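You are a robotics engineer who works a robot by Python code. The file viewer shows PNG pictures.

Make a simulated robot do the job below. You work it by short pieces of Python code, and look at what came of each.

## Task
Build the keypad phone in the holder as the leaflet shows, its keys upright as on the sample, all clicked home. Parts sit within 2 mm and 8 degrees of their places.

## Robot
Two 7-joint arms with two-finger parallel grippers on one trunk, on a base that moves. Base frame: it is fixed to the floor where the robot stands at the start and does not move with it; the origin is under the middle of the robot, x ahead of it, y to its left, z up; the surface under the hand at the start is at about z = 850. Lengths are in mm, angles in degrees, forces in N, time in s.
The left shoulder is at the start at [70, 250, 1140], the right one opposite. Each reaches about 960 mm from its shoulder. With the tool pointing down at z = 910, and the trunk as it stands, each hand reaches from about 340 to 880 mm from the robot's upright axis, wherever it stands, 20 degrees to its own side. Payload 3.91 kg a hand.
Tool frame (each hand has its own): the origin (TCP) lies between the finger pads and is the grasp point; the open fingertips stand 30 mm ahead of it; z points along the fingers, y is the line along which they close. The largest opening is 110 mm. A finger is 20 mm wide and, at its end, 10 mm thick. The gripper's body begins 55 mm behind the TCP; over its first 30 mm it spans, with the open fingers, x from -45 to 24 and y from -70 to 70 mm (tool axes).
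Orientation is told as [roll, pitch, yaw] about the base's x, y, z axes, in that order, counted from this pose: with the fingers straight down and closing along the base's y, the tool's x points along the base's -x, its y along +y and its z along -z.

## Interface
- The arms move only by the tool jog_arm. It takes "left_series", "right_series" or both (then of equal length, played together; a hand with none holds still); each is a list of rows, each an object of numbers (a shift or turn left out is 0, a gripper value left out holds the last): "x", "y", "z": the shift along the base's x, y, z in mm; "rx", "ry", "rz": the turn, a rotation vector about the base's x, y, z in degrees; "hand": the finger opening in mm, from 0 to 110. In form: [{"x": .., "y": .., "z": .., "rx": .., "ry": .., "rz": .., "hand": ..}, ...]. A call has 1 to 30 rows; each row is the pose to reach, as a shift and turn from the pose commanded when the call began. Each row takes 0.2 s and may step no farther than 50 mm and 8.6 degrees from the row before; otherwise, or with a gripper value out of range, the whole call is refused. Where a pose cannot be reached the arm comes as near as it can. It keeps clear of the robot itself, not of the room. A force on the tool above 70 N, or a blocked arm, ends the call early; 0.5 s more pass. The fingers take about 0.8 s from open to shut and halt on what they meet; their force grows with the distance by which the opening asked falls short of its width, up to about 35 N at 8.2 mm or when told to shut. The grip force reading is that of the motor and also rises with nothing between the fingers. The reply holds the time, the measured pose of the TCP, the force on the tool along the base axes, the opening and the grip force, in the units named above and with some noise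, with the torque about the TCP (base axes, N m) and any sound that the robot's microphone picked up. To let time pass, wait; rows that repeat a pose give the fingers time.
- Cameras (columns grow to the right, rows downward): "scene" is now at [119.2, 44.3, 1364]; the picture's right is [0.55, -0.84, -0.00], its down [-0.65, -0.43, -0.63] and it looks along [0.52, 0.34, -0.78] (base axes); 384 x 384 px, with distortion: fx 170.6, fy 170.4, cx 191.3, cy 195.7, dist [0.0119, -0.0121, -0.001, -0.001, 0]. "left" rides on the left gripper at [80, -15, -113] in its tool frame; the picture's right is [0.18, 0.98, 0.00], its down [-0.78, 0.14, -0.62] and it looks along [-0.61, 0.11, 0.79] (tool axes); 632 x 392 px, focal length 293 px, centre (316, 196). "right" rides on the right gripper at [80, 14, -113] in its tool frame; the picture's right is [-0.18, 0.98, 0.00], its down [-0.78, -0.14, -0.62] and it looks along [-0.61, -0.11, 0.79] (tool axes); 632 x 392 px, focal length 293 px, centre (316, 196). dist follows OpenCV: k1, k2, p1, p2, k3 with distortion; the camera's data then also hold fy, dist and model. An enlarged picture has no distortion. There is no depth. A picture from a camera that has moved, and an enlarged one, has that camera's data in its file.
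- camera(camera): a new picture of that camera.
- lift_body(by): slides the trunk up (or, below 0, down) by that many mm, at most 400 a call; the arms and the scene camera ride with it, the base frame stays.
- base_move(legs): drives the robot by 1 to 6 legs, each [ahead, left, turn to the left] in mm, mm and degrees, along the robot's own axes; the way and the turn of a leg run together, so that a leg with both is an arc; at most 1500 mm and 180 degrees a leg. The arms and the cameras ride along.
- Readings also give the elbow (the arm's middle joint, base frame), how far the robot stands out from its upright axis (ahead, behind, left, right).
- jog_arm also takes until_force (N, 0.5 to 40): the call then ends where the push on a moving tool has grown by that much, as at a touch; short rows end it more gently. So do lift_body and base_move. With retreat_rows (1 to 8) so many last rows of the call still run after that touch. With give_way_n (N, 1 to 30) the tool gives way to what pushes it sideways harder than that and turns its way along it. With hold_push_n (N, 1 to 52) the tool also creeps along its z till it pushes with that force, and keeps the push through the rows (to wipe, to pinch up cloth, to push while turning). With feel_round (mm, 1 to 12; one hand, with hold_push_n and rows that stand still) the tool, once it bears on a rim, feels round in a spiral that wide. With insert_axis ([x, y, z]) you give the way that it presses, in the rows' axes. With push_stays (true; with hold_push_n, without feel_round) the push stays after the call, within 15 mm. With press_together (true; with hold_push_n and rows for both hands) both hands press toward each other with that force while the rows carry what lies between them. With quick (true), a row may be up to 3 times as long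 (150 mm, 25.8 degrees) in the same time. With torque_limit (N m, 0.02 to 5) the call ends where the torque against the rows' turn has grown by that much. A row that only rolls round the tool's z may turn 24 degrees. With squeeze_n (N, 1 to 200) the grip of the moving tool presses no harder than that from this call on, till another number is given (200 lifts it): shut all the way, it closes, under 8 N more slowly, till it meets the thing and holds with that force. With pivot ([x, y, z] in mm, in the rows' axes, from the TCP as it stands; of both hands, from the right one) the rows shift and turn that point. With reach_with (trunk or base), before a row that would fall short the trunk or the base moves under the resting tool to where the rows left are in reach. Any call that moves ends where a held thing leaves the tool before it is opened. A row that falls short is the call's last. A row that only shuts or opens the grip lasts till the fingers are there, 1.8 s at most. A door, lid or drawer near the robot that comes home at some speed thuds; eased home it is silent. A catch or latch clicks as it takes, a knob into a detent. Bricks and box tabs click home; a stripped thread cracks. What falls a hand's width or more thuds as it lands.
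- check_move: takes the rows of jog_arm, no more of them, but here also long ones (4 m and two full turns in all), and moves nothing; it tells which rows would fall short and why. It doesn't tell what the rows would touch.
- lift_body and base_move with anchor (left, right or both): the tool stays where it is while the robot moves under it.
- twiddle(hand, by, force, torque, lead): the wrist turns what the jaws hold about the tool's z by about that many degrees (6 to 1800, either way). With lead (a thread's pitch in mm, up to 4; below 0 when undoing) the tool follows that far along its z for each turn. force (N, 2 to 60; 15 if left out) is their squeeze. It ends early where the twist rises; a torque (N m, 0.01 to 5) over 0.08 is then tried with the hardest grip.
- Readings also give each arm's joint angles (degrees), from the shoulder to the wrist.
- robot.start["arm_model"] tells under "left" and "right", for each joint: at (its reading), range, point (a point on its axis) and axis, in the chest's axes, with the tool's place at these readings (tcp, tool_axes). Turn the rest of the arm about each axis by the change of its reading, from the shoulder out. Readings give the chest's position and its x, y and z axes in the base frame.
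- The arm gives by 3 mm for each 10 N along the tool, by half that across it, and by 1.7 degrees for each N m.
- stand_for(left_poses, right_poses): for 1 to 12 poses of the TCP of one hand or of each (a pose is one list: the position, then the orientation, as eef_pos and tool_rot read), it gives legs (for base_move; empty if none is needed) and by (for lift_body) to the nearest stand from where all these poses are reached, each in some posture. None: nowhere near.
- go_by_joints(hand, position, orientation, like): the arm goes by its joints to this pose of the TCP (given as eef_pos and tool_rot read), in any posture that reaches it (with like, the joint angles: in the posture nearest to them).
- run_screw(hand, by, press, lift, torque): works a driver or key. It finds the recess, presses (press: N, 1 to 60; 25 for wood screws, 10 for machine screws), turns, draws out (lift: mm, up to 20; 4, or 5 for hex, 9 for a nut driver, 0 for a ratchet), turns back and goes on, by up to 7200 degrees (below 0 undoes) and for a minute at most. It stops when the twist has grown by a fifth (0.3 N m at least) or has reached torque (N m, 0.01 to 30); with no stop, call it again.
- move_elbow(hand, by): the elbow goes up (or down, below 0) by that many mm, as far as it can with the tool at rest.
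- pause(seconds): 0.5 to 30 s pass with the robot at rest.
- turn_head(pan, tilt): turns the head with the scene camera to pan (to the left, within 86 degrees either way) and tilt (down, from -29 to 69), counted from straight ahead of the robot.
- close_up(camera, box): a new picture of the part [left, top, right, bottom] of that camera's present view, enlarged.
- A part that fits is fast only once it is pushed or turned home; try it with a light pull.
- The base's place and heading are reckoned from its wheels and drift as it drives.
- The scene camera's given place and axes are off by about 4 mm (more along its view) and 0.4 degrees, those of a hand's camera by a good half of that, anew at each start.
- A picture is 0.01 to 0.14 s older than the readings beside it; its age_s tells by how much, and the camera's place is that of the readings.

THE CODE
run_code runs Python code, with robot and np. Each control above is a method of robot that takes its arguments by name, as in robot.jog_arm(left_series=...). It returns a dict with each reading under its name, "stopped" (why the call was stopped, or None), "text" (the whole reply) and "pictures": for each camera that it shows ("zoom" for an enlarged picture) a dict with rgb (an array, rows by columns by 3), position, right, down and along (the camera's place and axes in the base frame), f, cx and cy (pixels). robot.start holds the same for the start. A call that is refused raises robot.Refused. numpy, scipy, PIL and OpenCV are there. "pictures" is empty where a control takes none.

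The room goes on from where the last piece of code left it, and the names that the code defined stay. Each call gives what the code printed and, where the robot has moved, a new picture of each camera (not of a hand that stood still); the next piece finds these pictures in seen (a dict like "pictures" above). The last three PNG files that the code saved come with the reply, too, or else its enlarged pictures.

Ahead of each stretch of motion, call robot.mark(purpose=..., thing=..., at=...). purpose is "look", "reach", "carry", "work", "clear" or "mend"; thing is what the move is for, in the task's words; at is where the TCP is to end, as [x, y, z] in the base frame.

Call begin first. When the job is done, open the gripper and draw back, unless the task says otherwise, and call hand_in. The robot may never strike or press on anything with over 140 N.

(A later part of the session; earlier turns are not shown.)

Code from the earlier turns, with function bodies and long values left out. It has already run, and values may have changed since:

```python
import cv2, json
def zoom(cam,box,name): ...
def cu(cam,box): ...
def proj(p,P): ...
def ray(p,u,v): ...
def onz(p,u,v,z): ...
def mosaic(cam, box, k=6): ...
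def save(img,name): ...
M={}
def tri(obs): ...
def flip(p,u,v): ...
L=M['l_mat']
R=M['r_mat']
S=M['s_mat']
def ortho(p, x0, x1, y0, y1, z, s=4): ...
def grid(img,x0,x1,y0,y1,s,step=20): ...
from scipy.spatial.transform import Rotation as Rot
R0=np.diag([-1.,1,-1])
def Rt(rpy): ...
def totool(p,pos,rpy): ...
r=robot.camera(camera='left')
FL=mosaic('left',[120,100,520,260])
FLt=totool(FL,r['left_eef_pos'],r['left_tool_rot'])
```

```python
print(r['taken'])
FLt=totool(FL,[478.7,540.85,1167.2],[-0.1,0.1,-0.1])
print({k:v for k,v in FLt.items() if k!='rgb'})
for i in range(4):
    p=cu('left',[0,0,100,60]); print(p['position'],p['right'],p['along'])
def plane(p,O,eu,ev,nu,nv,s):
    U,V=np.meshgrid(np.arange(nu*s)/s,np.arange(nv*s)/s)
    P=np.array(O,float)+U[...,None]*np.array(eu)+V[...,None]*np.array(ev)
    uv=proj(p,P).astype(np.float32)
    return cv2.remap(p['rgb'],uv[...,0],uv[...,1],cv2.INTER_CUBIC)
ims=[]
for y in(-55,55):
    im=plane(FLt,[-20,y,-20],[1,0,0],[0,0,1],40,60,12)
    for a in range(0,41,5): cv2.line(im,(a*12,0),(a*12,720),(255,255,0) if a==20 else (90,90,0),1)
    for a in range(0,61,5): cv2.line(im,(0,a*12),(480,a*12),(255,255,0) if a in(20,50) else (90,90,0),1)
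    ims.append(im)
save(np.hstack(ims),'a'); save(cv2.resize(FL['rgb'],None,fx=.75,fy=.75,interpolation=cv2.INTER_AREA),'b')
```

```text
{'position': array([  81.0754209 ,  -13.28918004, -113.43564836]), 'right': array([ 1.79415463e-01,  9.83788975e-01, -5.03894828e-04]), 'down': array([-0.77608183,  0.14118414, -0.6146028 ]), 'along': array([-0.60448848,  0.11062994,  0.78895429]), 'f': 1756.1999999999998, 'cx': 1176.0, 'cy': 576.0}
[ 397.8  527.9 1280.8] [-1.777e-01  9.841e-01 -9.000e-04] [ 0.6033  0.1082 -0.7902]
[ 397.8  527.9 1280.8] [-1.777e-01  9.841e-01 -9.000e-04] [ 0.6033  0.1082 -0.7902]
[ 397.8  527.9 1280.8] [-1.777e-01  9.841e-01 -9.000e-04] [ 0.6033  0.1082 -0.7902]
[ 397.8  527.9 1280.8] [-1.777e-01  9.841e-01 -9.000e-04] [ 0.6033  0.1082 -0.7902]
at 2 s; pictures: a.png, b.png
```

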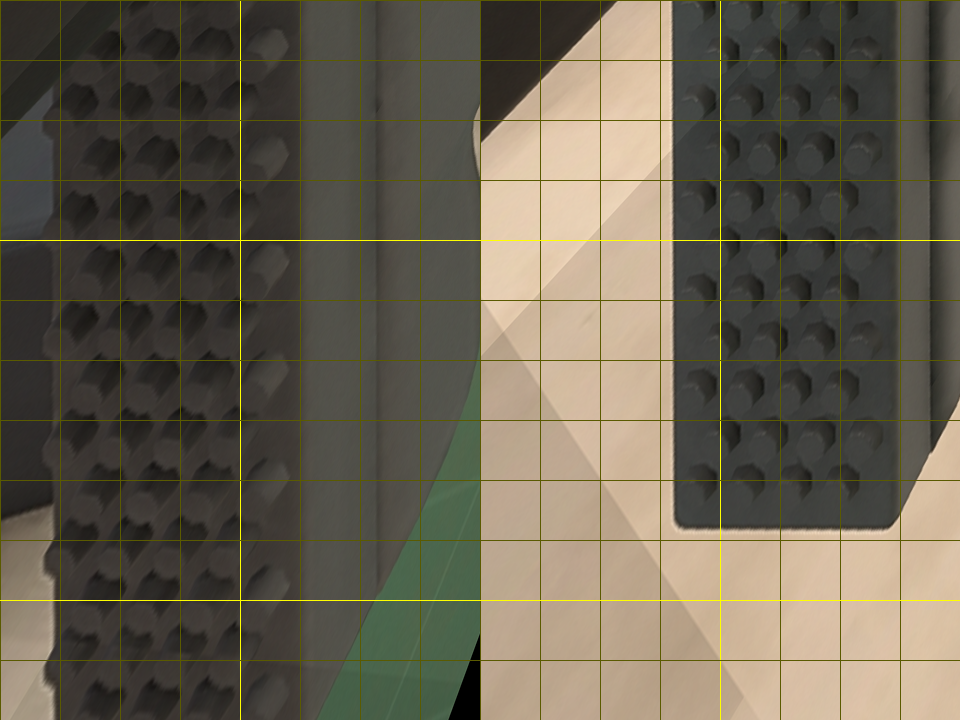

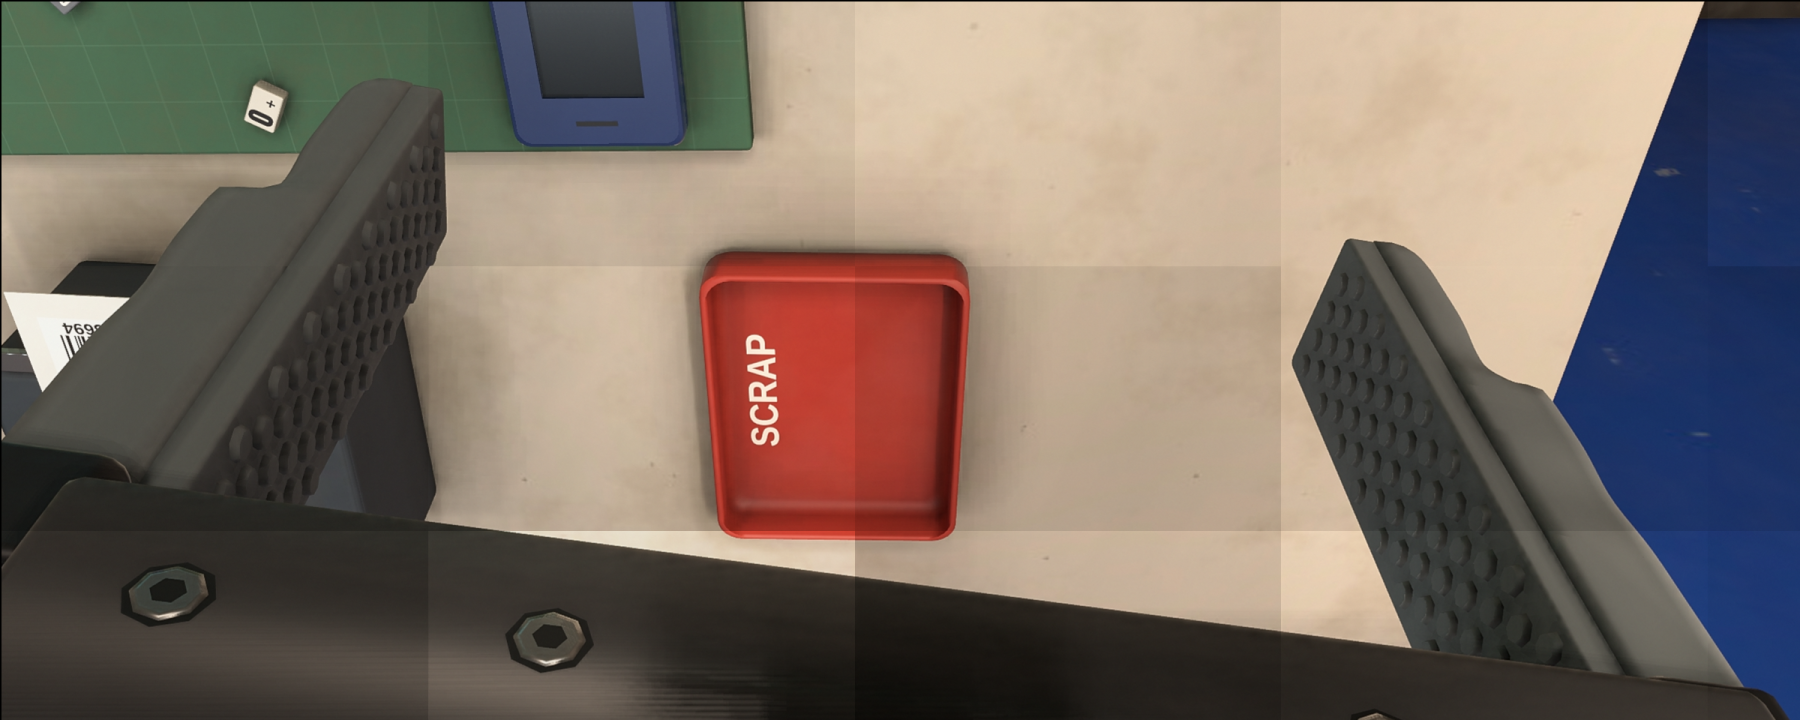

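```python
import pickle
ST={}
def upd(r,show=True):
    global ST
    ST=r
    if show:
        extra=[l for l in r['text'].split('\n') if not l.split(':')[0] in ('t','left_eef_pos','left_tool_rot','left_ft_force','left_moment','left_grip_width','left_finger_force','left_joint angles','left_elbow','right_eef_pos','right_tool_rot','right_ft_force','right_moment','right_grip_width','right_finger_force','right_joint angles','right_elbow','trunk travel left (down, up)','robot x, y, heading','stands out','chest position','chest axes','head pan, tilt')]
        print('t',r['t'],'pos',r['left_eef_pos'],'rot',r['left_tool_rot'],'F',r['left_ft_force'],'M',r['left_moment'],'w',r['left_grip_width'],'gf',r['left_finger_force'],'stop',r['stopped'],extra)
    return r
def pose(): return np.array(ST['left_eef_pos'],float),np.array(ST['left_tool_rot'],float)
def ss(s): 
    s=np.clip(s,0,1); return s*s*(3-2*s)
def mkrows(Ps,RPYs,hands=None):
    p0,r0=pose(); Ra=Rot.from_euler('xyz',r0,degrees=True)
    rows=[]
    for i,(P,rp) in enumerate(zip(Ps,RPYs)):
        rv=(Rot.from_euler('xyz',rp,degrees=True)*Ra.inv()).as_rotvec(degrees=True)
        d=np.array(P)-p0
        row=dict(x=d[0],y=d[1],z=d[2],rx=rv[0],ry=rv[1],rz=rv[2])
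        if hands is not None and hands[i] is not None: row['hand']=hands[i]
        rows.append({k:round(float(v),3) for k,v in row.items()})
    return rows
def path(P,yaw,hand=None,zup=None,vmax=42,wmax=8,nmin=3,rp=(0,0),hand_from=0.0):
    p0,r0=pose(); P=np.array(P,float); r1=np.array([rp[0],rp[1],yaw],float)
    w0=ST['left_grip_width']
    for n in range(nmin,31):
        s=np.arange(0,n+1)/n
        if zup is None:
            e=ss(s); Ps=p0+e[:,None]*(P-p0); er=e
        else:
            a=0.12 if zup-p0[2]>8 else 0; b=0.08 if zup-P[2]>8 else 0
            e=ss((s-a)/(1-a-b)); Ps=p0+e[:,None]*(P-p0); er=e
            Ps[:,2]=p0[2]+(zup-p0[2])*ss(s/0.35)+(P[2]-zup)*ss((s-0.6)/0.4)
        Rs=r0+er[:,None]*(r1-r0)
        if np.linalg.norm(np.diff(Ps,axis=0),axis=1).max()<=vmax and np.linalg.norm(np.diff(Rs,axis=0),axis=1).max()<=wmax: break
    hs=None
    if hand is not None:
        hs=[hand if si>=hand_from else None for si in s[1:]]
    return mkrows(Ps[1:],Rs[1:],hs)
def go(P,yaw,hand=None,**k):
    jk={a:k.pop(a) for a in list(k) if a in('until_force','squeeze_n')}
    return upd(robot.jog_arm(left_series=path(P,yaw,hand,**k),**jk))
robot.mark(purpose="look",thing="holder and parts",at=[479,541,1167])
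upd(robot.turn_head(pan=33,tilt=50))
print(robot.check_move(left_series=path([400,400,1000],9.5))['text'])
robot.mark(purpose="reach",thing="speaker",at=[400,400,1000])
go([400,400,1000],9.5)
print(ST['left_joint angles'],ST['left_elbow'],ST['chest position'])
V={}
def view(name,box,cam='left'):
    m=mosaic(cam,box); m['tcp']=pose(); m['w']=ST['left_grip_width']; V[name]=m; return m
m=view('v1',[0,0,460,240]); save(cv2.resize(m['rgb'][::-1,::-1],None,fx=.7,fy=.7,interpolation=cv2.INTER_AREA),'a')
t=totool(m,*m['tcp']); print({k:v for k,v in t.items() if k!='rgb'})
```

```text
t 3.0 pos [478.8, 540.9, 1167.4] rot [-0.1, 0.1, -0.1] F [0.3, -0.8, -0.1] M [0.01, 0.0, 0.01] w 110.0 gf 0.0 stop None []
every row is in reach
t 6.0 pos [397.9, 399.5, 1002.2] rot [0.0, -0.4, 9.5] F [-0.1, 0.3, -0.4] M [-0.01, 0.0, 0.03] w 110.0 gf 0.1 stop None ["left joints allow a turn about the tool's z of: [220.0, -110.0]"]
[110.7, 85.2, -101.7, 130.6, 96.7, -95.5, 55.1] [121.7, 647.5, 1155.7] [4.0, 0.4, 1139.2]
{'position': array([  79.54511192,  -12.91825523, -113.25808515]), 'right': array([ 0.17927365,  0.98378301, -0.00265162]), 'down': array([-0.77697336,  0.13979002, -0.61389071]), 'along': array([-0.6035605 ,  0.11211417,  0.78943285]), 'f': 1756.1999999999998, 'cx': 1896.0, 'cy': 1176.0, 'tcp': (array([ 397.9,  399.5, 1002.2]), array([ 0. , -0.4,  9.5])), 'w': 110.0}
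at 6 s; pictures: scene, left, a.png
```

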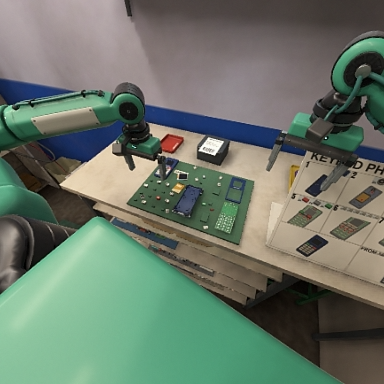

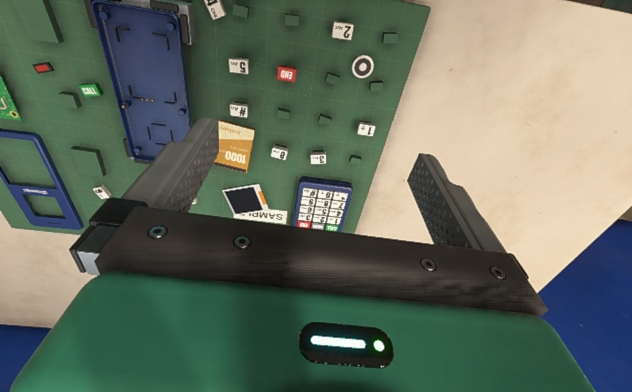

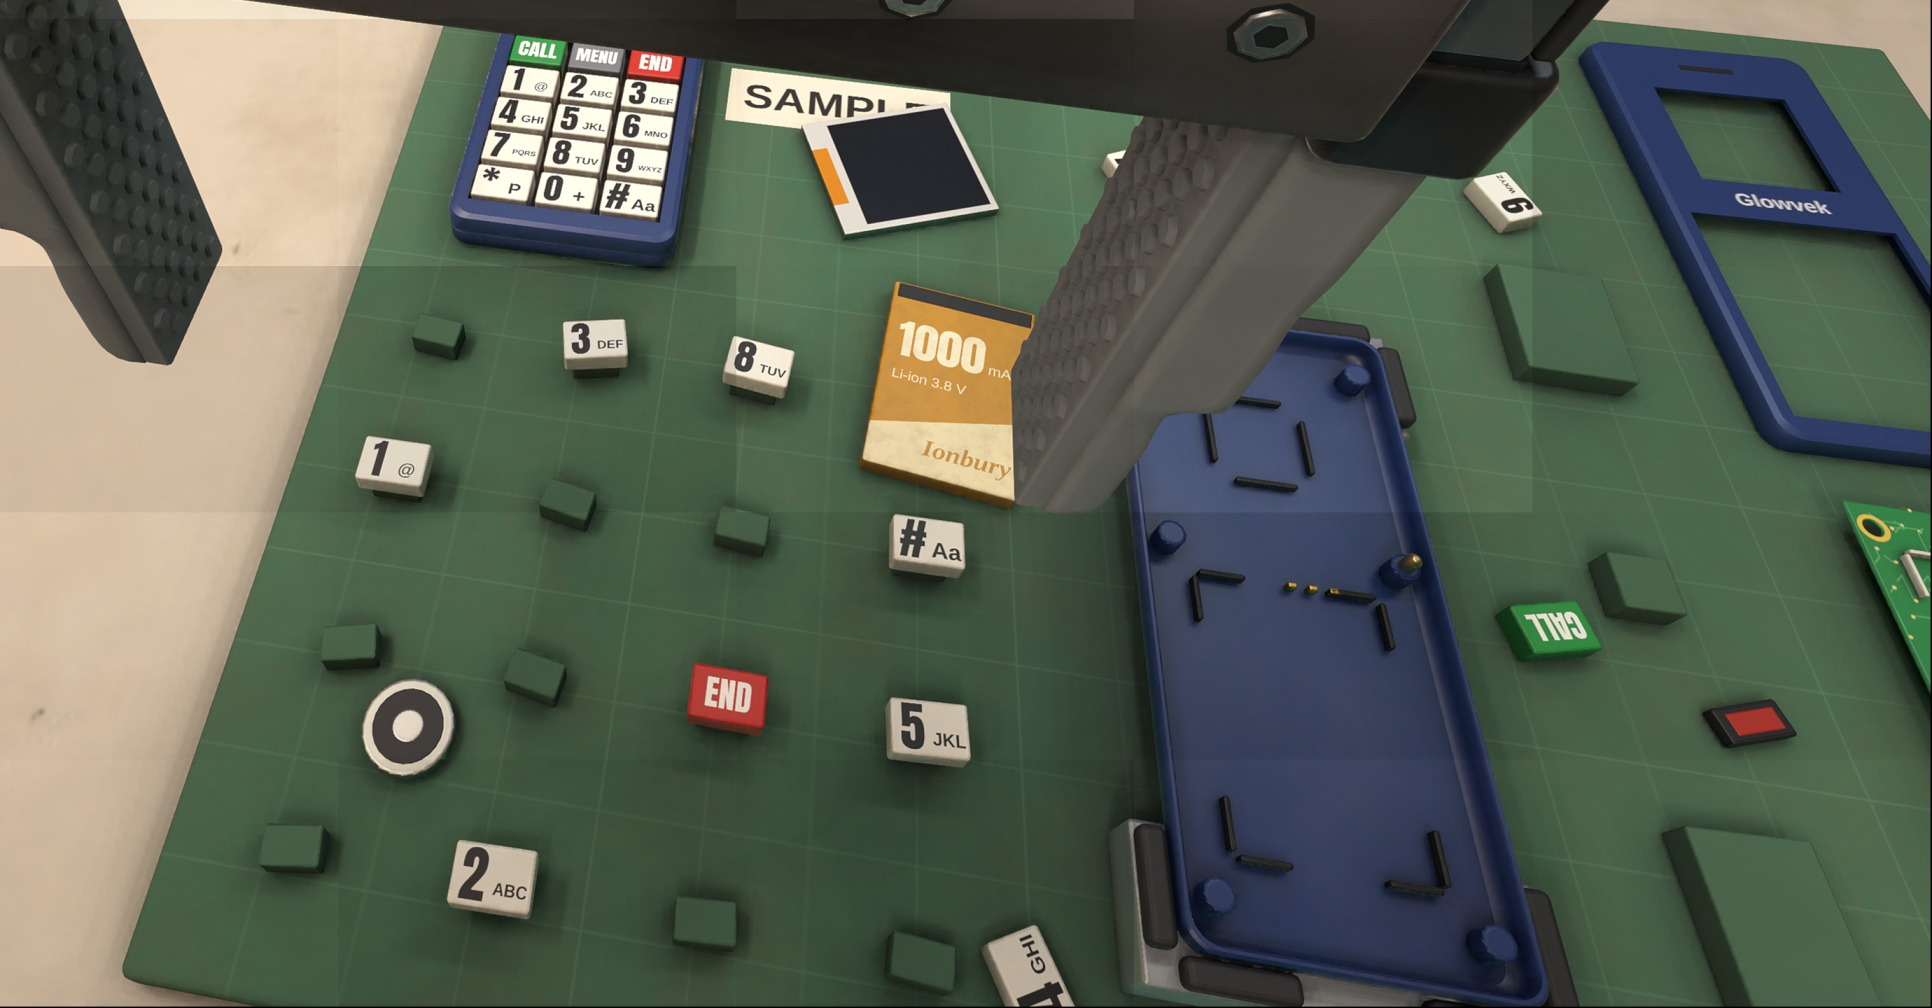

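```python
print({k:v for k,v in seen['left'].items() if k!='rgb'})
print({k:v for k,v in V['v1'].items() if k!='rgb'})
print(ST['pictures'].keys())
upd(robot.pause(seconds=0.5))
p=cu('left',[0,0,105.33,65.33]); print({k:v for k,v in p.items() if k!='rgb'})
t=totool(p,*pose()); print({k:v for k,v in t.items() if k!='rgb'})
print(ST['left_joint angles'],ST['left_elbow'],ST['chest position'])
```

```text
{'position': array([ 320.8,  373.5, 1114.9]), 'right': array([-0.3392,  0.9407,  0.0014]), 'down': array([0.739 , 0.2654, 0.6193]), 'along': array([ 0.5822,  0.2111, -0.7852]), 'f': 292.7, 'cx': 316.0, 'cy': 196.0, 'age_s': 0.034}
{'position': array([ 320.8,  373.5, 1114.9]), 'right': array([-0.3392,  0.9407,  0.0014]), 'down': array([0.739 , 0.2654, 0.6193]), 'along': array([ 0.5822,  0.2111, -0.7852]), 'f': 1756.1999999999998, 'cx': 1896.0, 'cy': 1176.0, 'tcp': (array([ 397.9,  399.5, 1002.2]), array([ 0. , -0.4,  9.5])), 'w': 110.0}
dict_keys([])
t 6.5 pos [397.8, 399.6, 1002.2] rot [0.0, -0.4, 9.5] F [-0.2, 0.4, -0.4] M [-0.01, -0.01, 0.01] w 110.0 gf 0.1 stop None ['left_mean force: [-0.07, -0.05, 0.16]', 'right_mean force: [-0.04, 0.03, 0.04]']
{'position': array([ 320.7,  373.6, 1114.9]), 'right': array([-0.3391,  0.9407,  0.0013]), 'down': array([0.7389, 0.2655, 0.6193]), 'along': array([ 0.5823,  0.211 , -0.7852]), 'f': 1756.6, 'cx': 1896.6, 'cy': 1176.4, 'age_s': 0.045}
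{'position': array([  79.54511192,  -12.91825523, -113.25808515]), 'right': array([ 0.17917572,  0.98376651, -0.00255093]), 'down': array([-0.77689124,  0.13990515, -0.61389128]), 'along': array([-0.60364262,  0.11199904,  0.78943342]), 'f': 1756.6, 'cx': 1896.6, 'cy': 1176.4, 'age_s': 0.045}
[110.8, 85.2, -101.7, 130.6, 96.7, -95.5, 55.1] [121.7, 647.5, 1155.7] [3.9, 0.5, 1139.2]
at 6 s; pictures: scene, 154_zoom.png
```

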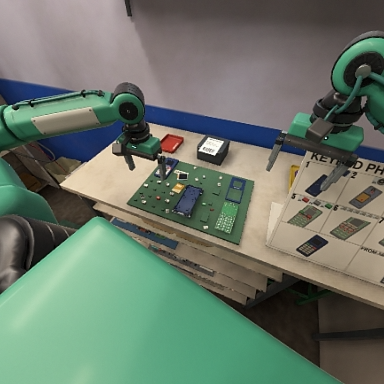

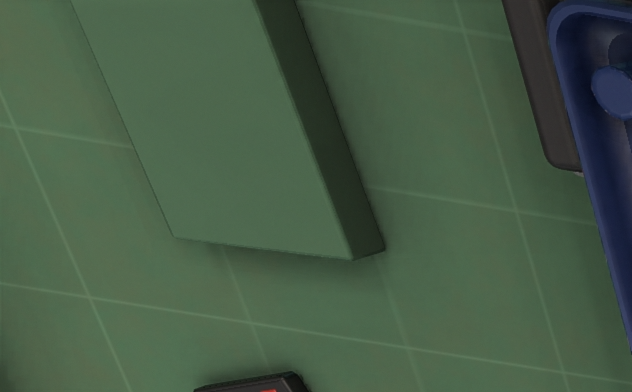

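```python
V['v0']=M['l_mat']; V['r0']=M['r_mat']
def gray(im): return cv2.cvtColor(im,cv2.COLOR_RGB2GRAY).astype(np.float32)
for nm,fn in(('v1','a'),('v0','b')):
    o=ortho(V[nm],320,700,90,530,852,3)
    g=gray(o); g=cv2.GaussianBlur(g,(0,0),1.0)/(cv2.GaussianBlur(g,(0,0),5)+1)
    g=np.clip((g-1)*1500+100,0,255).astype(np.uint8)
    save(grid(np.dstack([g]*3),320,700,90,530,3),fn)
```

```text
at 6 s; pictures: a.png, b.png
```

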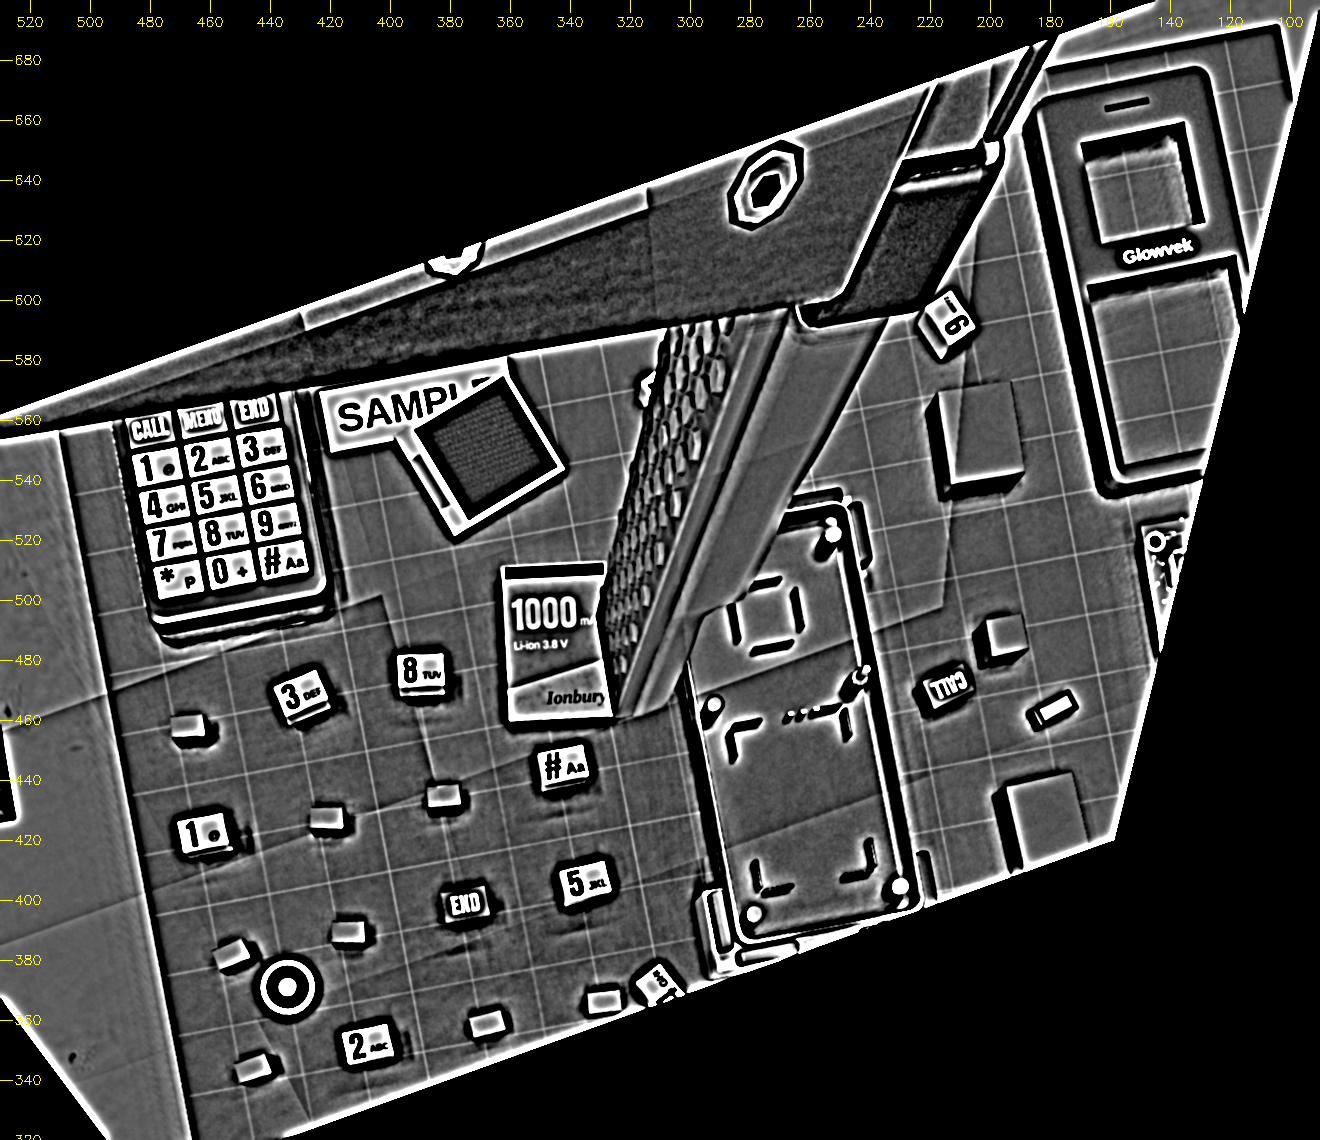

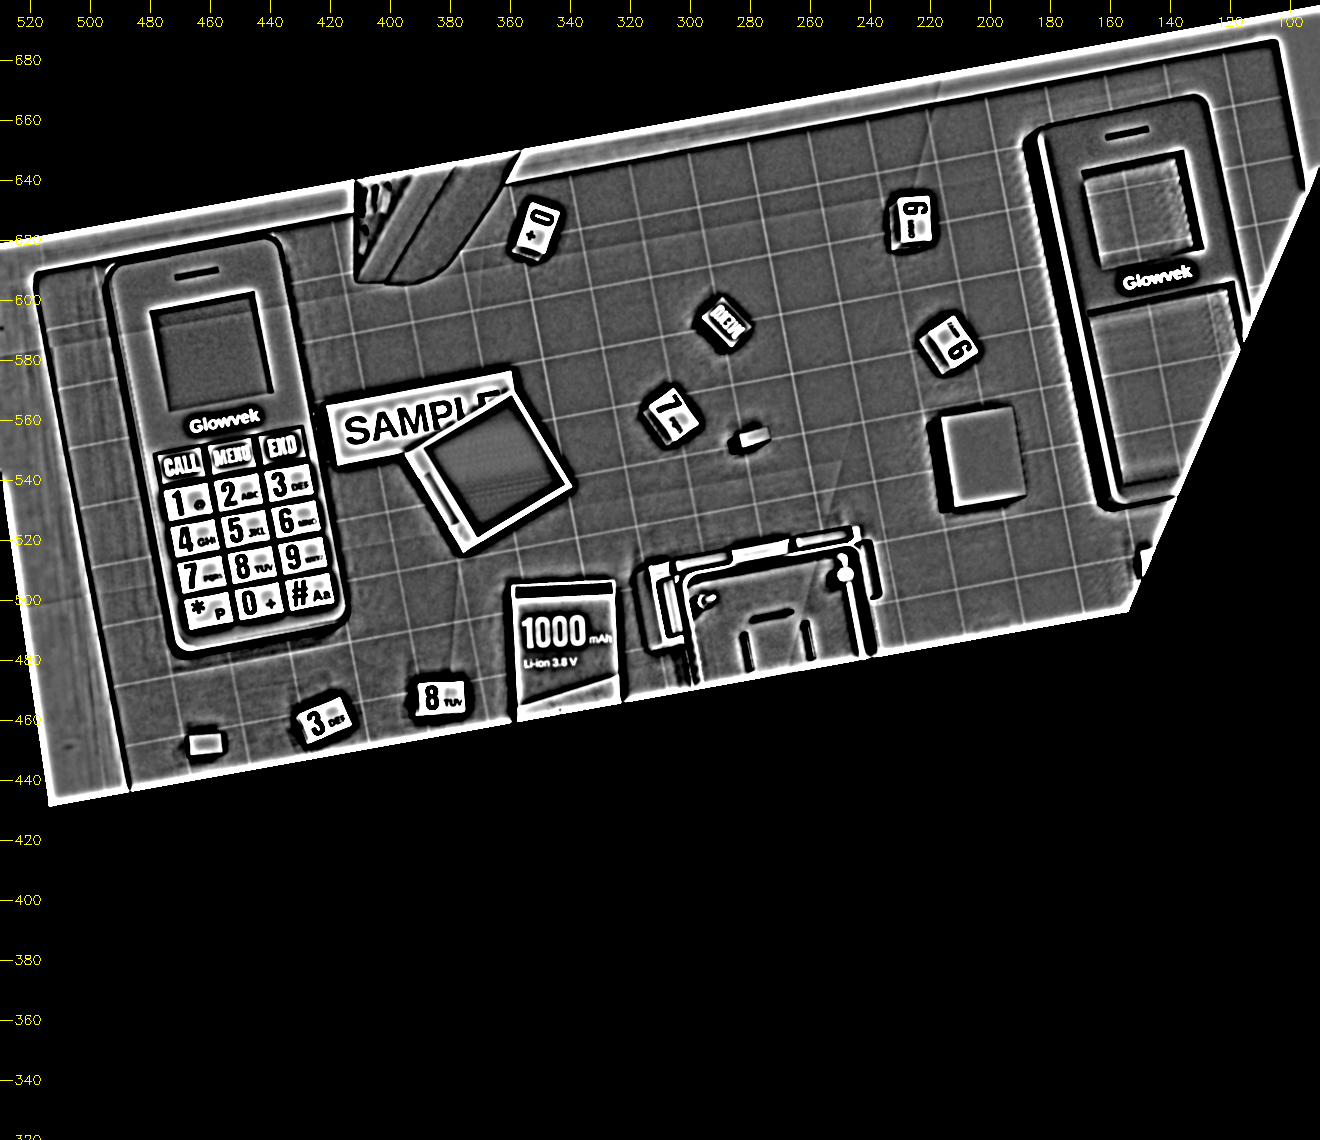

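```python
from scipy.optimize import least_squares
from scipy.ndimage import map_coordinates, gaussian_filter1d
def mosaic(cam,box,k=6):
    base=robot.camera(camera=cam)['pictures'][cam]
    H,W=base['rgb'].shape[:2]
    tw,th=W/k,H/k
    l,t,r,b=box
    nx=max(1,int(np.ceil((r-l-tw)/(tw*0.88)))+1);ny=max(1,int(np.ceil((b-t-th)/(th*0.88)))+1)
    sh=(int((b-t)*k),int((r-l)*k))
    out=np.zeros(sh+(3,),np.float32); wt=np.zeros(sh,np.float32)
    f=base['f']*k; cx=(base['cx']-l)*k-0.5; cy=(base['cy']-t)*k-0.5
    xs=np.linspace(l,max(l,r-tw),nx); ys=np.linspace(t,max(t,b-th),ny)
    fe=np.minimum.outer(np.minimum(np.arange(H)+.5,H-.5-np.arange(H)),np.minimum(np.arange(W)+.5,W-.5-np.arange(W))).astype(np.float32)
    fe=np.clip(fe/30,0.001,1)
    for x0 in xs:
        for y0 in ys:
            x0=float(np.clip(x0,0,W-tw));y0=float(np.clip(y0,0,H-th))
            p=cu(cam,[x0,y0,x0+tw,y0+th])
            ref=base['rgb'][int(round(y0)):int(round(y0+th)),int(round(x0)):int(round(x0+tw))].astype(np.float32)
            g=ref.mean()/max(p['rgb'].mean(),1)
            s=f/p['f']
            A=np.array([[s,0,cx-s*(p['cx']-.5)],[0,s,cy-s*(p['cy']-.5)]])
            w=cv2.warpAffine(p['rgb'].astype(np.float32)*g,A,sh[::-1],flags=cv2.INTER_CUBIC,borderMode=cv2.BORDER_REPLICATE)
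            m=cv2.warpAffine(fe,A,sh[::-1],flags=cv2.INTER_NEAREST)
            out+=w*m[...,None]; wt+=m
    out=np.clip(out/np.maximum(wt,1e-6)[...,None],0,255).astype(np.uint8)
    return dict(rgb=out,position=p['position'],right=p['right'],down=p['down'],along=p['along'],f=f,cx=cx,cy=cy)
def orth(Rm):
    U,_,Vt=np.linalg.svd(Rm); return U@Vt
def camT(p):
    T=np.eye(4); T[:3,:3]=orth(np.stack([p['right'],p['down'],p['along']],1)); T[:3,3]=p['position']; return T
def withT(p,T):
    q=dict(p); q['position']=T[:3,3].copy(); q['right'],q['down'],q['along']=T[:3,0].copy(),T[:3,1].copy(),T[:3,2].copy(); return q
def mkT(t,rv):
    T=np.eye(4); T[:3,:3]=Rot.from_rotvec(rv,degrees=True).as_matrix(); T[:3,3]=t; return T
inv=np.linalg.inv
def tp(T,P): return np.asarray(P,float)@T[:3,:3].T+T[:3,3]
def samp(img,uv): return map_coordinates(img,[uv[...,1],uv[...,0]],order=1,cval=np.nan)
def ridge_pts(q,rng,alim=(-140,180),blim=(-200,240)):
    im=q['rgb'].astype(np.float32); g=cv2.GaussianBlur(im.mean(2),(0,0),1.0)
    green=((im[...,1]>im[...,0]*1.08)&(im[...,1]>im[...,2]*1.08)&(im[...,1]<im[...,0]*1.9)&(im[...,1]>35)).astype(np.float32)
    C=[];N=[];Tn=[]
    for a in np.arange(alim[0],alim[1]+1,20):
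        for b in np.arange(blim[0],blim[1],20):
            for o in(4,8,12,16): C.append([a,b+o,0]);N.append([1,0,0]);Tn.append([0,1,0])
    for b in np.arange(blim[0],blim[1]+1,20):
        for a in np.arange(alim[0],alim[1],20):
            for o in(4,8,12,16): C.append([a+o,b,0]);N.append([0,1,0]);Tn.append([1,0,0])
    C,N,Tn=map(lambda x:np.array(x,float),(C,N,Tn))
    uv=proj(q,C); H,W=g.shape
    ok=(uv[:,0]>0)&(uv[:,0]<W)&(uv[:,1]>0)&(uv[:,1]<H)&((C-q['position'])@q['along']>10)
    C,N,Tn=C[ok],N[ok],Tn[ok]
    d=np.arange(-rng-1.2,rng+1.2001,0.05); t=np.linspace(-2,2,15)
    P=C[:,None,None]+d[None,:,None,None]*N[:,None,None]+t[None,None,:,None]*Tn[:,None,None]
    uv=proj(q,P); I=samp(g,uv).mean(2); G=samp(green,uv).mean((1,2))
    I1=gaussian_filter1d(I,4,axis=1); k=18
    resp=(np.minimum(I1[:,k:-k]-I1[:,:-2*k],I1[:,k:-k]-I1[:,2*k:]))/I1[:,k:-k]
    resp2=(2*I1[:,k:-k]-I1[:,:-2*k]-I1[:,2*k:])/I1[:,k:-k]
    ok=np.isfinite(resp).all(1)&(G>0.97)
    C,N,resp,resp2=C[ok],N[ok],resp[ok],resp2[ok]
    j=resp2.argmax(1); ii=np.arange(len(j)); dd=d[k:-k][j]
    ok=(resp[ii,j]>0.02)&(resp[ii,j]<0.25)&(j>0)&(j<resp.shape[1]-1)
    P=C[ok]+dd[ok,None]*N[ok]
    return proj(q,P),C[ok],N[ok]
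def rays(q,uv):
    return np.stack([(uv[...,0]-q['cx'])/q['f'],(uv[...,1]-q['cy'])/q['f'],np.ones(uv.shape[:-1])],-1)
def fitgrid(p,T0,rngs=(4,1.5,0.8),verbose=True,prior=(3.,0.5)):
    T=T0.copy()
    for rng in rngs:
        q=withT(p,T); uv,C,N=ridge_pts(q,rng); rc=rays(q,uv)
        def Tx(x):
            T1=T0.copy(); T1[:3,:3]=Rot.from_rotvec(x[3:],degrees=True).as_matrix()@T0[:3,:3]; T1[:3,3]+=x[:3]; return T1
        def res(x):
            T1=Tx(x); d=rc@T1[:3,:3].T; X=T1[:3,3]-d*(T1[2,3]/d[:,2])[:,None]
            return np.r_[((X-C)*N).sum(1),0.05*x[:3]/prior[0],0.05*x[3:]/prior[1]]
        x0=np.r_[T[:3,3]-T0[:3,3],Rot.from_matrix(T[:3,:3]@T0[:3,:3].T).as_rotvec(degrees=True)]
        s=least_squares(res,x0,loss='cauchy',f_scale=max(rng/8,0.08)); T=Tx(s.x); e=res(s.x)[:-6]
    inl=np.abs(e)<0.2
    cov=np.linalg.inv(s.jac.T@s.jac)*np.std(e[inl])**2
    if verbose: print('grid n',len(e),'inl',inl.sum(),'sd %.3f'%np.std(e[inl]),'shift',np.round(s.x,2),'sig',np.round(np.sqrt(np.diag(cov)),3))
    return T
# first guess of mat frame from v1
def coarse(p,TBM):
    best=None
    g=gray(p['rgb']); g=np.clip(cv2.GaussianBlur(g,(0,0),1.5)/(cv2.GaussianBlur(g,(0,0),8)+1)-1,-.03,.06)
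    for dy in np.arange(-1,1.1,0.2):
        T=TBM@mkT([0,0,0],[0,0,dy]); q=withT(p,inv(T)@camT(p))
        A,B=np.meshgrid(np.arange(-140,180,.5),np.arange(-200,240,.5),indexing='ij')
        I=np.nan_to_num(samp(g,proj(q,np.stack([A,B,0*A],-1))))
        sa=I.sum(1).reshape(-1,40).sum(0); sb=I.sum(0).reshape(-1,40).sum(0)
        sc=sa.max()+sb.max()
        if best is None or sc>best[0]: best=(sc,dy,(sa.argmax()*.5+10)%20-10,(sb.argmax()*.5+10)%20-10)
    print(best); return TBM@mkT([0,0,0],[0,0,best[1]])@mkT([best[2],best[3],0],[0,0,0])
TBM=coarse(V['v1'],mkT([455,275,852],[0,0,10.3])); print(TBM)
for nm in('v1','v0','r0'):
    T1=coarse(V[nm],TBM)
    V[nm]['T']=fitgrid(V[nm],inv(T1)@camT(V[nm]))
    X=camT(V[nm])@inv(V[nm]['T']); print(nm,'mat in base',X[:3,3].round(2),Rot.from_matrix(X[:3,:3]).as_rotvec(degrees=True).round(3))
```

```text
(np.float32(-30.078445), np.float64(0.5999999999999996), np.float64(0.5), np.float64(4.0))
[[ 9.81958713e-01 -1.89095443e-01  0.00000000e+00  4.54734598e+02]
 [ 1.89095443e-01  9.81958713e-01  0.00000000e+00  2.79022383e+02]
 [ 0.00000000e+00  0.00000000e+00  1.00000000e+00  8.52000000e+02]
 [ 0.00000000e+00  0.00000000e+00  0.00000000e+00  1.00000000e+00]]
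(np.float32(-30.673054), np.float64(-2.220446049250313e-16), np.float64(0.0), np.float64(0.0))
grid n 730 inl 730 sd 0.043 shift [ 2.86 -7.23 -5.31 -0.1  -0.06  0.12] sig [0.017 0.015 0.017 0.003 0.004 0.001]
v1 mat in base [450.   285.68 856.99] [ 0.093  0.074 10.775]
(np.float32(78.76596), np.float64(-0.20000000000000018), np.float64(-4.0), np.float64(9.5))
grid n 636 inl 636 sd 0.038 shift [ 0.02  2.61 -4.57 -0.08 -0.12 -0.  ] sig [0.04  0.024 0.036 0.004 0.005 0.001]
v0 mat in base [448.53 285.48 856.21] [ 0.071  0.128 10.703]
(np.float32(46.777695), np.float64(-0.40000000000000013), np.float64(-1.5), np.float64(-7.0))
grid n 562 inl 553 sd 0.037 shift [ 2.13  9.1  -7.85  0.1  -0.2  -0.15] sig [0.034 0.028 0.037 0.004 0.006 0.002]
r0 mat in base [452.32 261.75 859.16] [-0.122  0.19  10.654]
at 6 s; pictures: none, as the robot has not moved
```

```python
TBM=camT(V['v1'])@inv(V['v1']['T'])
V['v1']=dict(view('v1',[0,0,460,240]),T=V['v1']['T']); V['v1']['T']=fitgrid(V['v1'],V['v1']['T'],rngs=(1.5,0.8))
V['s0']=M['s_mat'];V['s1']=M['s_mat2']
for nm in('r0','s0','s1'):
    T1=coarse(V[nm],TBM)
    V[nm]['T']=fitgrid(V[nm],inv(T1)@camT(V[nm]),prior=(10,2))
    X=camT(V[nm])@inv(V[nm]['T']); print(nm,'mat in base',X[:3,3].round(2),Rot.from_matrix(X[:3,:3]).as_rotvec(degrees=True).round(3))
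def Q(nm): 
    p=V[nm] if isinstance(nm,str) else nm
    return withT(p,p['T'])
def og(nm,a0,a1,b0,b1,z,s,step=10): return grid(ortho(Q(nm),a0,a1,b0,b1,z,s),a0,a1,b0,b1,s,step)
save(np.vstack([np.hstack([og(n,-120,220,-220,220,0,2,20) for n in pr]) for pr in(('v1','v0'),('s0','r0'))]),'a')
```

```text
Traceback (most recent call last):
  File "code11", line 3, in <module>
    V['v1']=dict(view('v1',[0,0,460,240]),T=V['v1']['T']); V['v1']['T']=fitgrid(V['v1'],V['v1']['T'],rngs=(1.5,0.8))
                                            ~~~~~~~^^^^^
KeyError: 'T'
at 6 s; pictures: 179_zoom.png, 180_zoom.png, 181_zoom.png
```

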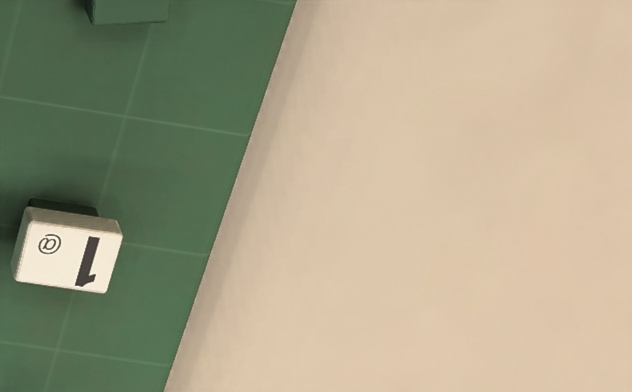

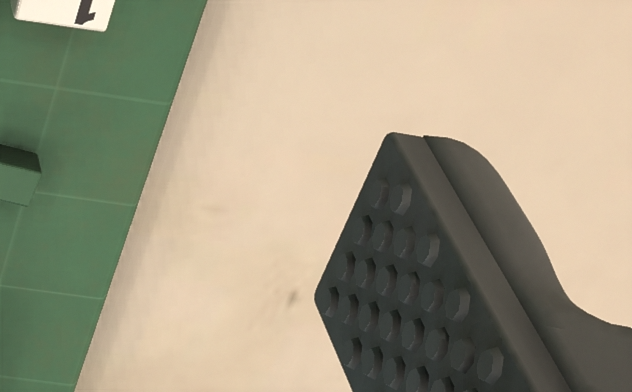

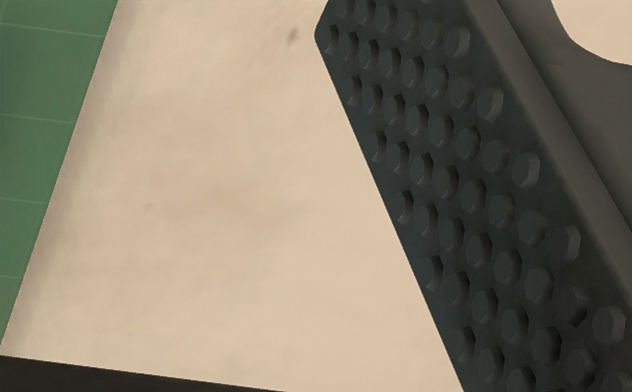

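```python
V['v1']['T']=fitgrid(V['v1'],inv(TBM)@camT(V['v1']),rngs=(1.5,0.8))
V['s0']=M['s_mat'];V['s1']=M['s_mat2']
for nm in('r0','s0','s1'):
    T1=coarse(V[nm],TBM)
    V[nm]['T']=fitgrid(V[nm],inv(T1)@camT(V[nm]),prior=(10,2))
    X=camT(V[nm])@inv(V[nm]['T']); print(nm,'mat in base',X[:3,3].round(2),Rot.from_matrix(X[:3,:3]).as_rotvec(degrees=True).round(3))
def Q(nm): 
    p=V[nm] if isinstance(nm,str) else nm
    return withT(p,p['T'])
def og(nm,a0,a1,b0,b1,z,s,step=10): return grid(ortho(Q(nm),a0,a1,b0,b1,z,s),a0,a1,b0,b1,s,step)
save(np.vstack([np.hstack([og(n,-120,220,-220,220,0,2,20) for n in pr]) for pr in(('v1','v0'),('s0','r0'))]),'a')
```

```text
grid n 727 inl 727 sd 0.040 shift [-0.12  0.14  0.07 -0.02  0.    0.  ] sig [0.016 0.014 0.016 0.002 0.004 0.001]
(np.float32(134.7158), np.float64(-2.220446049250313e-16), np.float64(-1.0), np.float64(-3.0))
grid n 518 inl 509 sd 0.040 shift [ 0.83 -0.51 -3.21  0.2  -0.14  0.12] sig [0.039 0.035 0.043 0.005 0.006 0.002]
r0 mat in base [448.63 281.41 859.12] [-0.122  0.19  10.654]
(np.float32(300.78192), np.float64(-0.6000000000000001), np.float64(0.0), np.float64(-7.0))
grid n 45 inl 43 sd 0.069 shift [  0.     5.07 -10.14  -0.16  -0.38  -0.25] sig [13.734  0.835  0.997  0.098  0.181  0.023]
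s0 mat in base [447.58 276.05 865.13] [ 0.219  0.472 10.43 ]
(np.float32(255.5667), np.float64(-0.6000000000000001), np.float64(-2.5), np.float64(3.0))
grid n 438 inl 411 sd 0.070 shift [ 2.39  8.52 -9.49 -0.15 -0.29 -0.26] sig [0.163 0.123 0.093 0.012 0.015 0.006]
s1 mat in base [442.06 281.61 865.31] [ 0.214  0.375 10.436]
at 6 s; pictures: a.png
```

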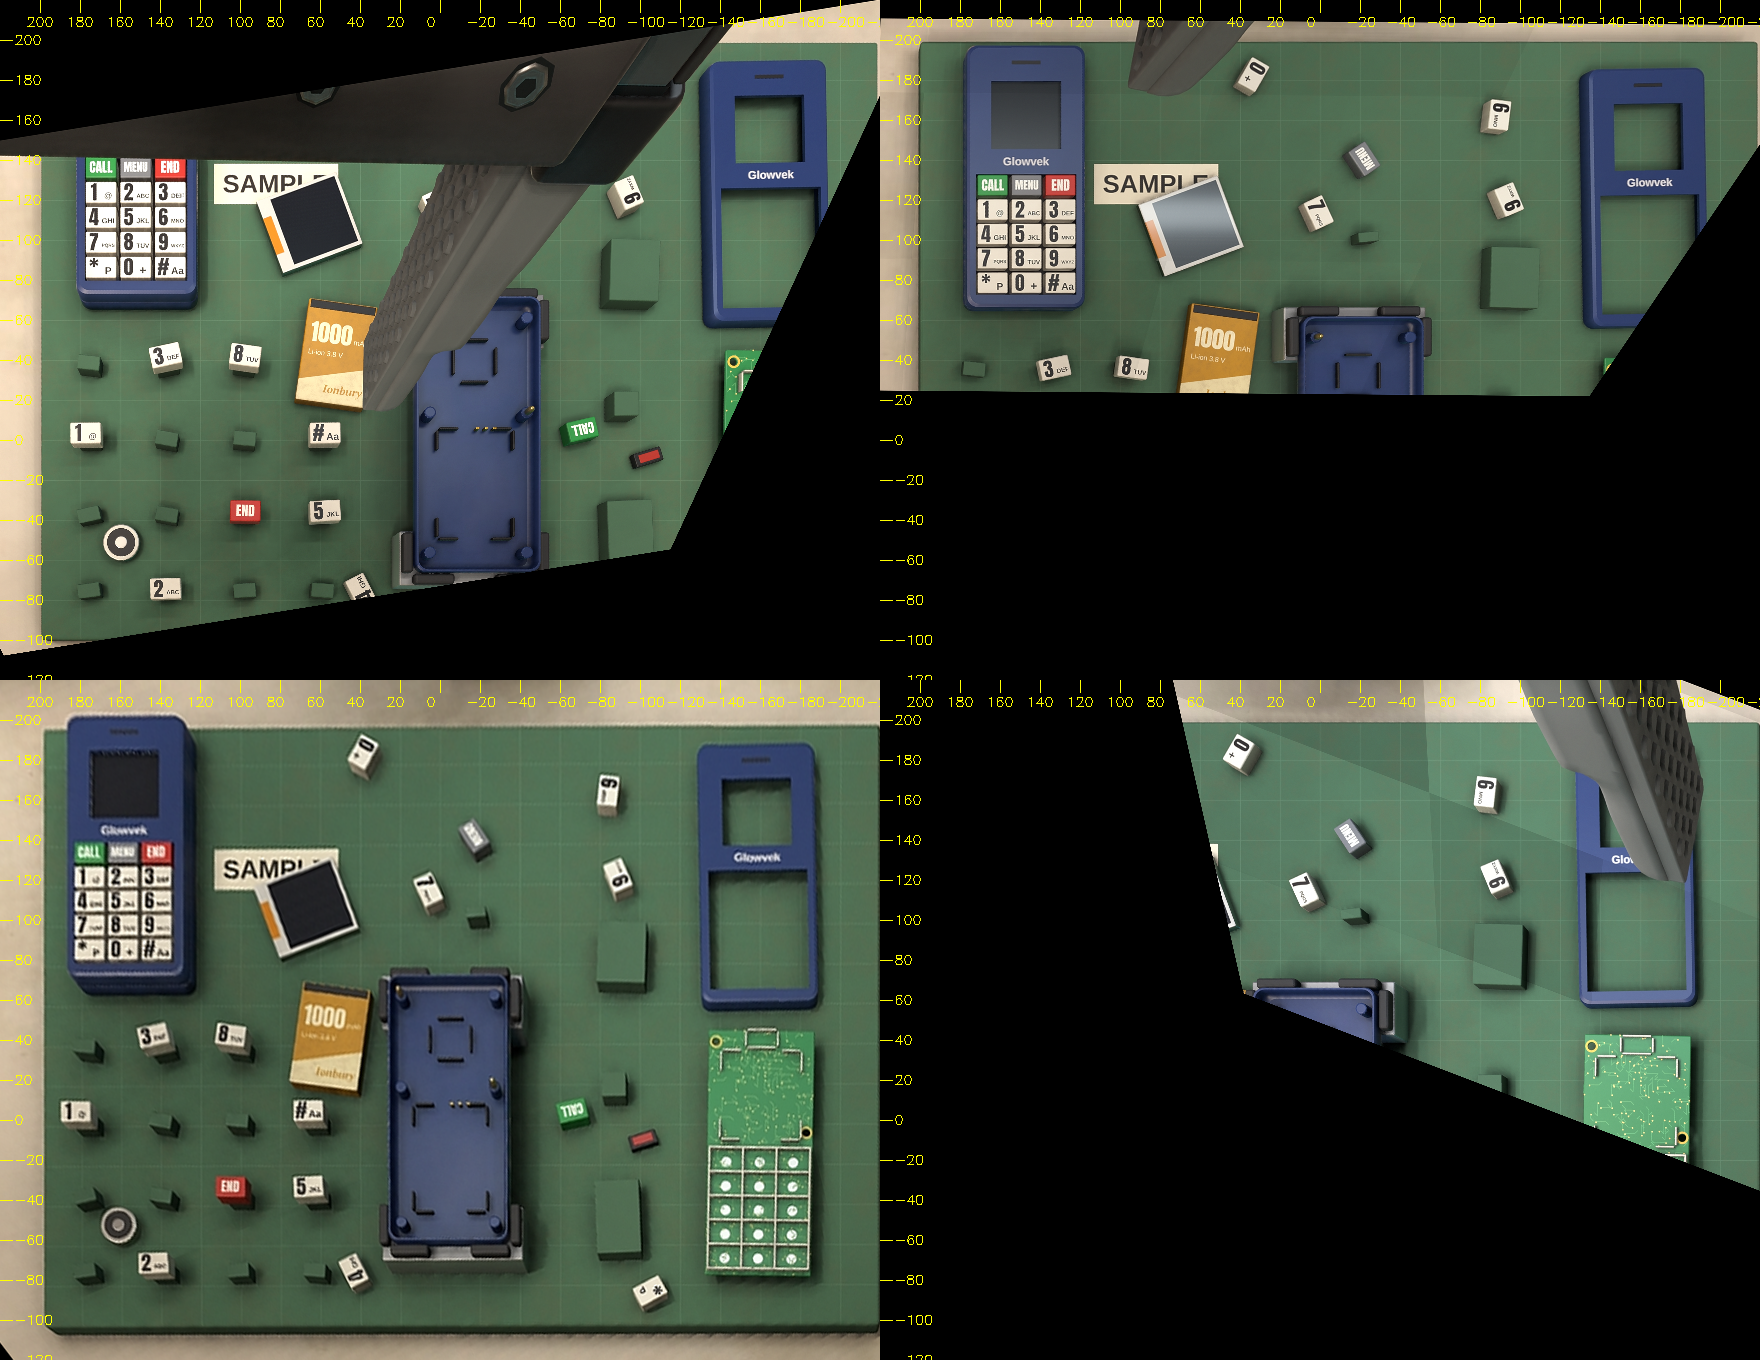

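```python
T=V['s0']['T'].copy(); T[0,3]+=3.2; T[1,3]+=0.5
V['s0']['T']=fitgrid(V['s0'],T,rngs=(3,1.5,0.8),prior=(10,2))
def patch(nm,a,b,ha,hb,z,s=6,blur=0):
    g=gray(ortho(Q(nm),a-ha,a+ha,b-hb,b+hb,z,s))
    return cv2.GaussianBlur(g,(0,0),blur) if blur else g
def sweep(n1,n2,a,b,ha,hb,zs=np.arange(-1,30,0.1),blur=1.5):
    # (a,b): place in n1's ortho at z=0; follows n1's ray
    c=Q(n1)['position']; sc=[]
    for z in zs:
        k=z/c[2]; aa=a+(c[0]-a)*k; bb=b+(c[1]-b)*k
        p1=patch(n1,aa,bb,ha,hb,z,blur=blur);p2=patch(n2,aa,bb,ha,hb,z,blur=blur)
        p1=p1-p1.mean();p2=p2-p2.mean(); sc.append((p1*p2).sum()/np.sqrt((p1**2).sum()*(p2**2).sum()+1e-9))
    i=int(np.argmax(sc)); z=zs[i];k=z/c[2]
    return np.round([a+(c[0]-a)*k,b+(c[1]-b)*k,z,sc[i]],2).tolist()
items={'label':(128,98,6,10),'key3':(41.5,137.5,4,6),'key8':(42,97.5,4,6),'key9':(123,-93,4,4),'batt':(53,55,7,9),'disp':(103,83,9,4),'cover':(133,-166,3,11),'samplekey5':(111,152,4,6),'sampleface':(76,152,2,15),
'spk':(-51,159.5,6,6),'END':(-35,97.5,3,5),'spkseat':(49,-17,2.5,8),'post':(61,-43.5,3,3),'call':(6,-72,3,5),'ear':(-8,-104,3,6),'contacts':(5,-22,2,7)}
for k,v in items.items():
    print(k,[ (n,sweep('v1',n,*v)) for n in('v0','r0','s0','s1') if ortho(Q(n),v[0]-3,v[0]+3,v[1]-3,v[1]+3,0,1).min()>0])
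s=9
save(np.hstack([og(n,-75,80,-60,35,10,s) for n in('v1','s1')]),'a')
```

```text
grid n 58 inl 55 sd 0.075 shift [-1.52 -0.57  0.49  0.02  0.09 -0.01] sig [1.196 0.817 0.881 0.095 0.138 0.019]
label [('v0', [127.91, 98.01, 0.1, 1.0]), ('s0', [109.73, 99.0, 19.7, 0.09])]
key3 [('v0', [33.87, 136.18, 12.9, 0.98]), ('s0', [33.69, 136.15, 13.2, 0.36]), ('s1', [33.75, 136.16, 13.1, 0.98])]
key8 [('v0', [34.34, 98.18, 12.9, 0.99]), ('s0', [34.87, 98.13, 12.0, 0.54]), ('s1', [34.28, 98.19, 13.0, 0.98])]
key9 [('v0', [117.55, -88.25, 6.0, 1.0]), ('r0', [117.73, -88.4, 5.8, 0.92]), ('s0', [117.64, -88.33, 5.9, 0.72])]
batt [('v0', [49.69, 56.13, 5.2, 1.0]), ('s0', [52.75, 55.09, 0.4, 0.55]), ('s1', [49.75, 56.11, 5.1, 0.97])]
disp [('v0', [98.35, 83.61, 5.6, 0.85]), ('s0', [99.76, 83.43, 3.9, 0.94]), ('s1', [100.26, 83.36, 3.3, 0.98])]
cover [('v0', [127.22, -159.44, 6.1, 1.0]), ('r0', [127.13, -159.33, 6.2, 0.54]), ('s0', [129.12, -161.59, 4.1, 0.41]), ('s1', [127.13, -159.33, 6.2, 0.9])]
samplekey5 [('v0', [98.94, 149.78, 14.0, 1.0]), ('s0', [100.14, 150.0, 12.6, 0.42]), ('s1', [98.85, 149.76, 14.1, 0.94])]
sampleface [('v0', [57.35, 147.92, 25.7, 0.84]), ('s0', [76.58, 152.13, -0.8, 0.94]), ('s1', [66.27, 149.87, 13.4, 0.93])]
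spk [('s0', [-51.37, 159.2, 1.6, 0.62]), ('s1', [-52.0, 158.69, 4.3, 0.81])]
END [('s0', [-38.72, 98.17, 12.6, 0.46]), ('s1', [-38.8, 98.18, 12.9, 0.98])]
spkseat [('v0', [40.87, -10.49, 13.1, 0.64]), ('r0', [39.81, -9.64, 14.8, 0.13]), ('s0', [42.42, -11.73, 10.6, 0.36])]
post [('v0', [48.92, -32.64, 18.1, 0.8]), ('r0', [48.65, -32.4, 18.5, 0.76]), ('s0', [56.39, -39.36, 6.9, 0.57]), ('s1', [48.78, -32.52, 18.3, 0.75])]
call [('s0', [3.14, -67.52, 6.3, 0.27]), ('s1', [3.28, -67.74, 6.0, 0.96])]
ear [('s0', [-8.52, -102.91, 1.3, 0.51]), ('s1', [-9.32, -101.24, 3.3, 0.93])]
contacts []
at 6 s; pictures: a.png
```

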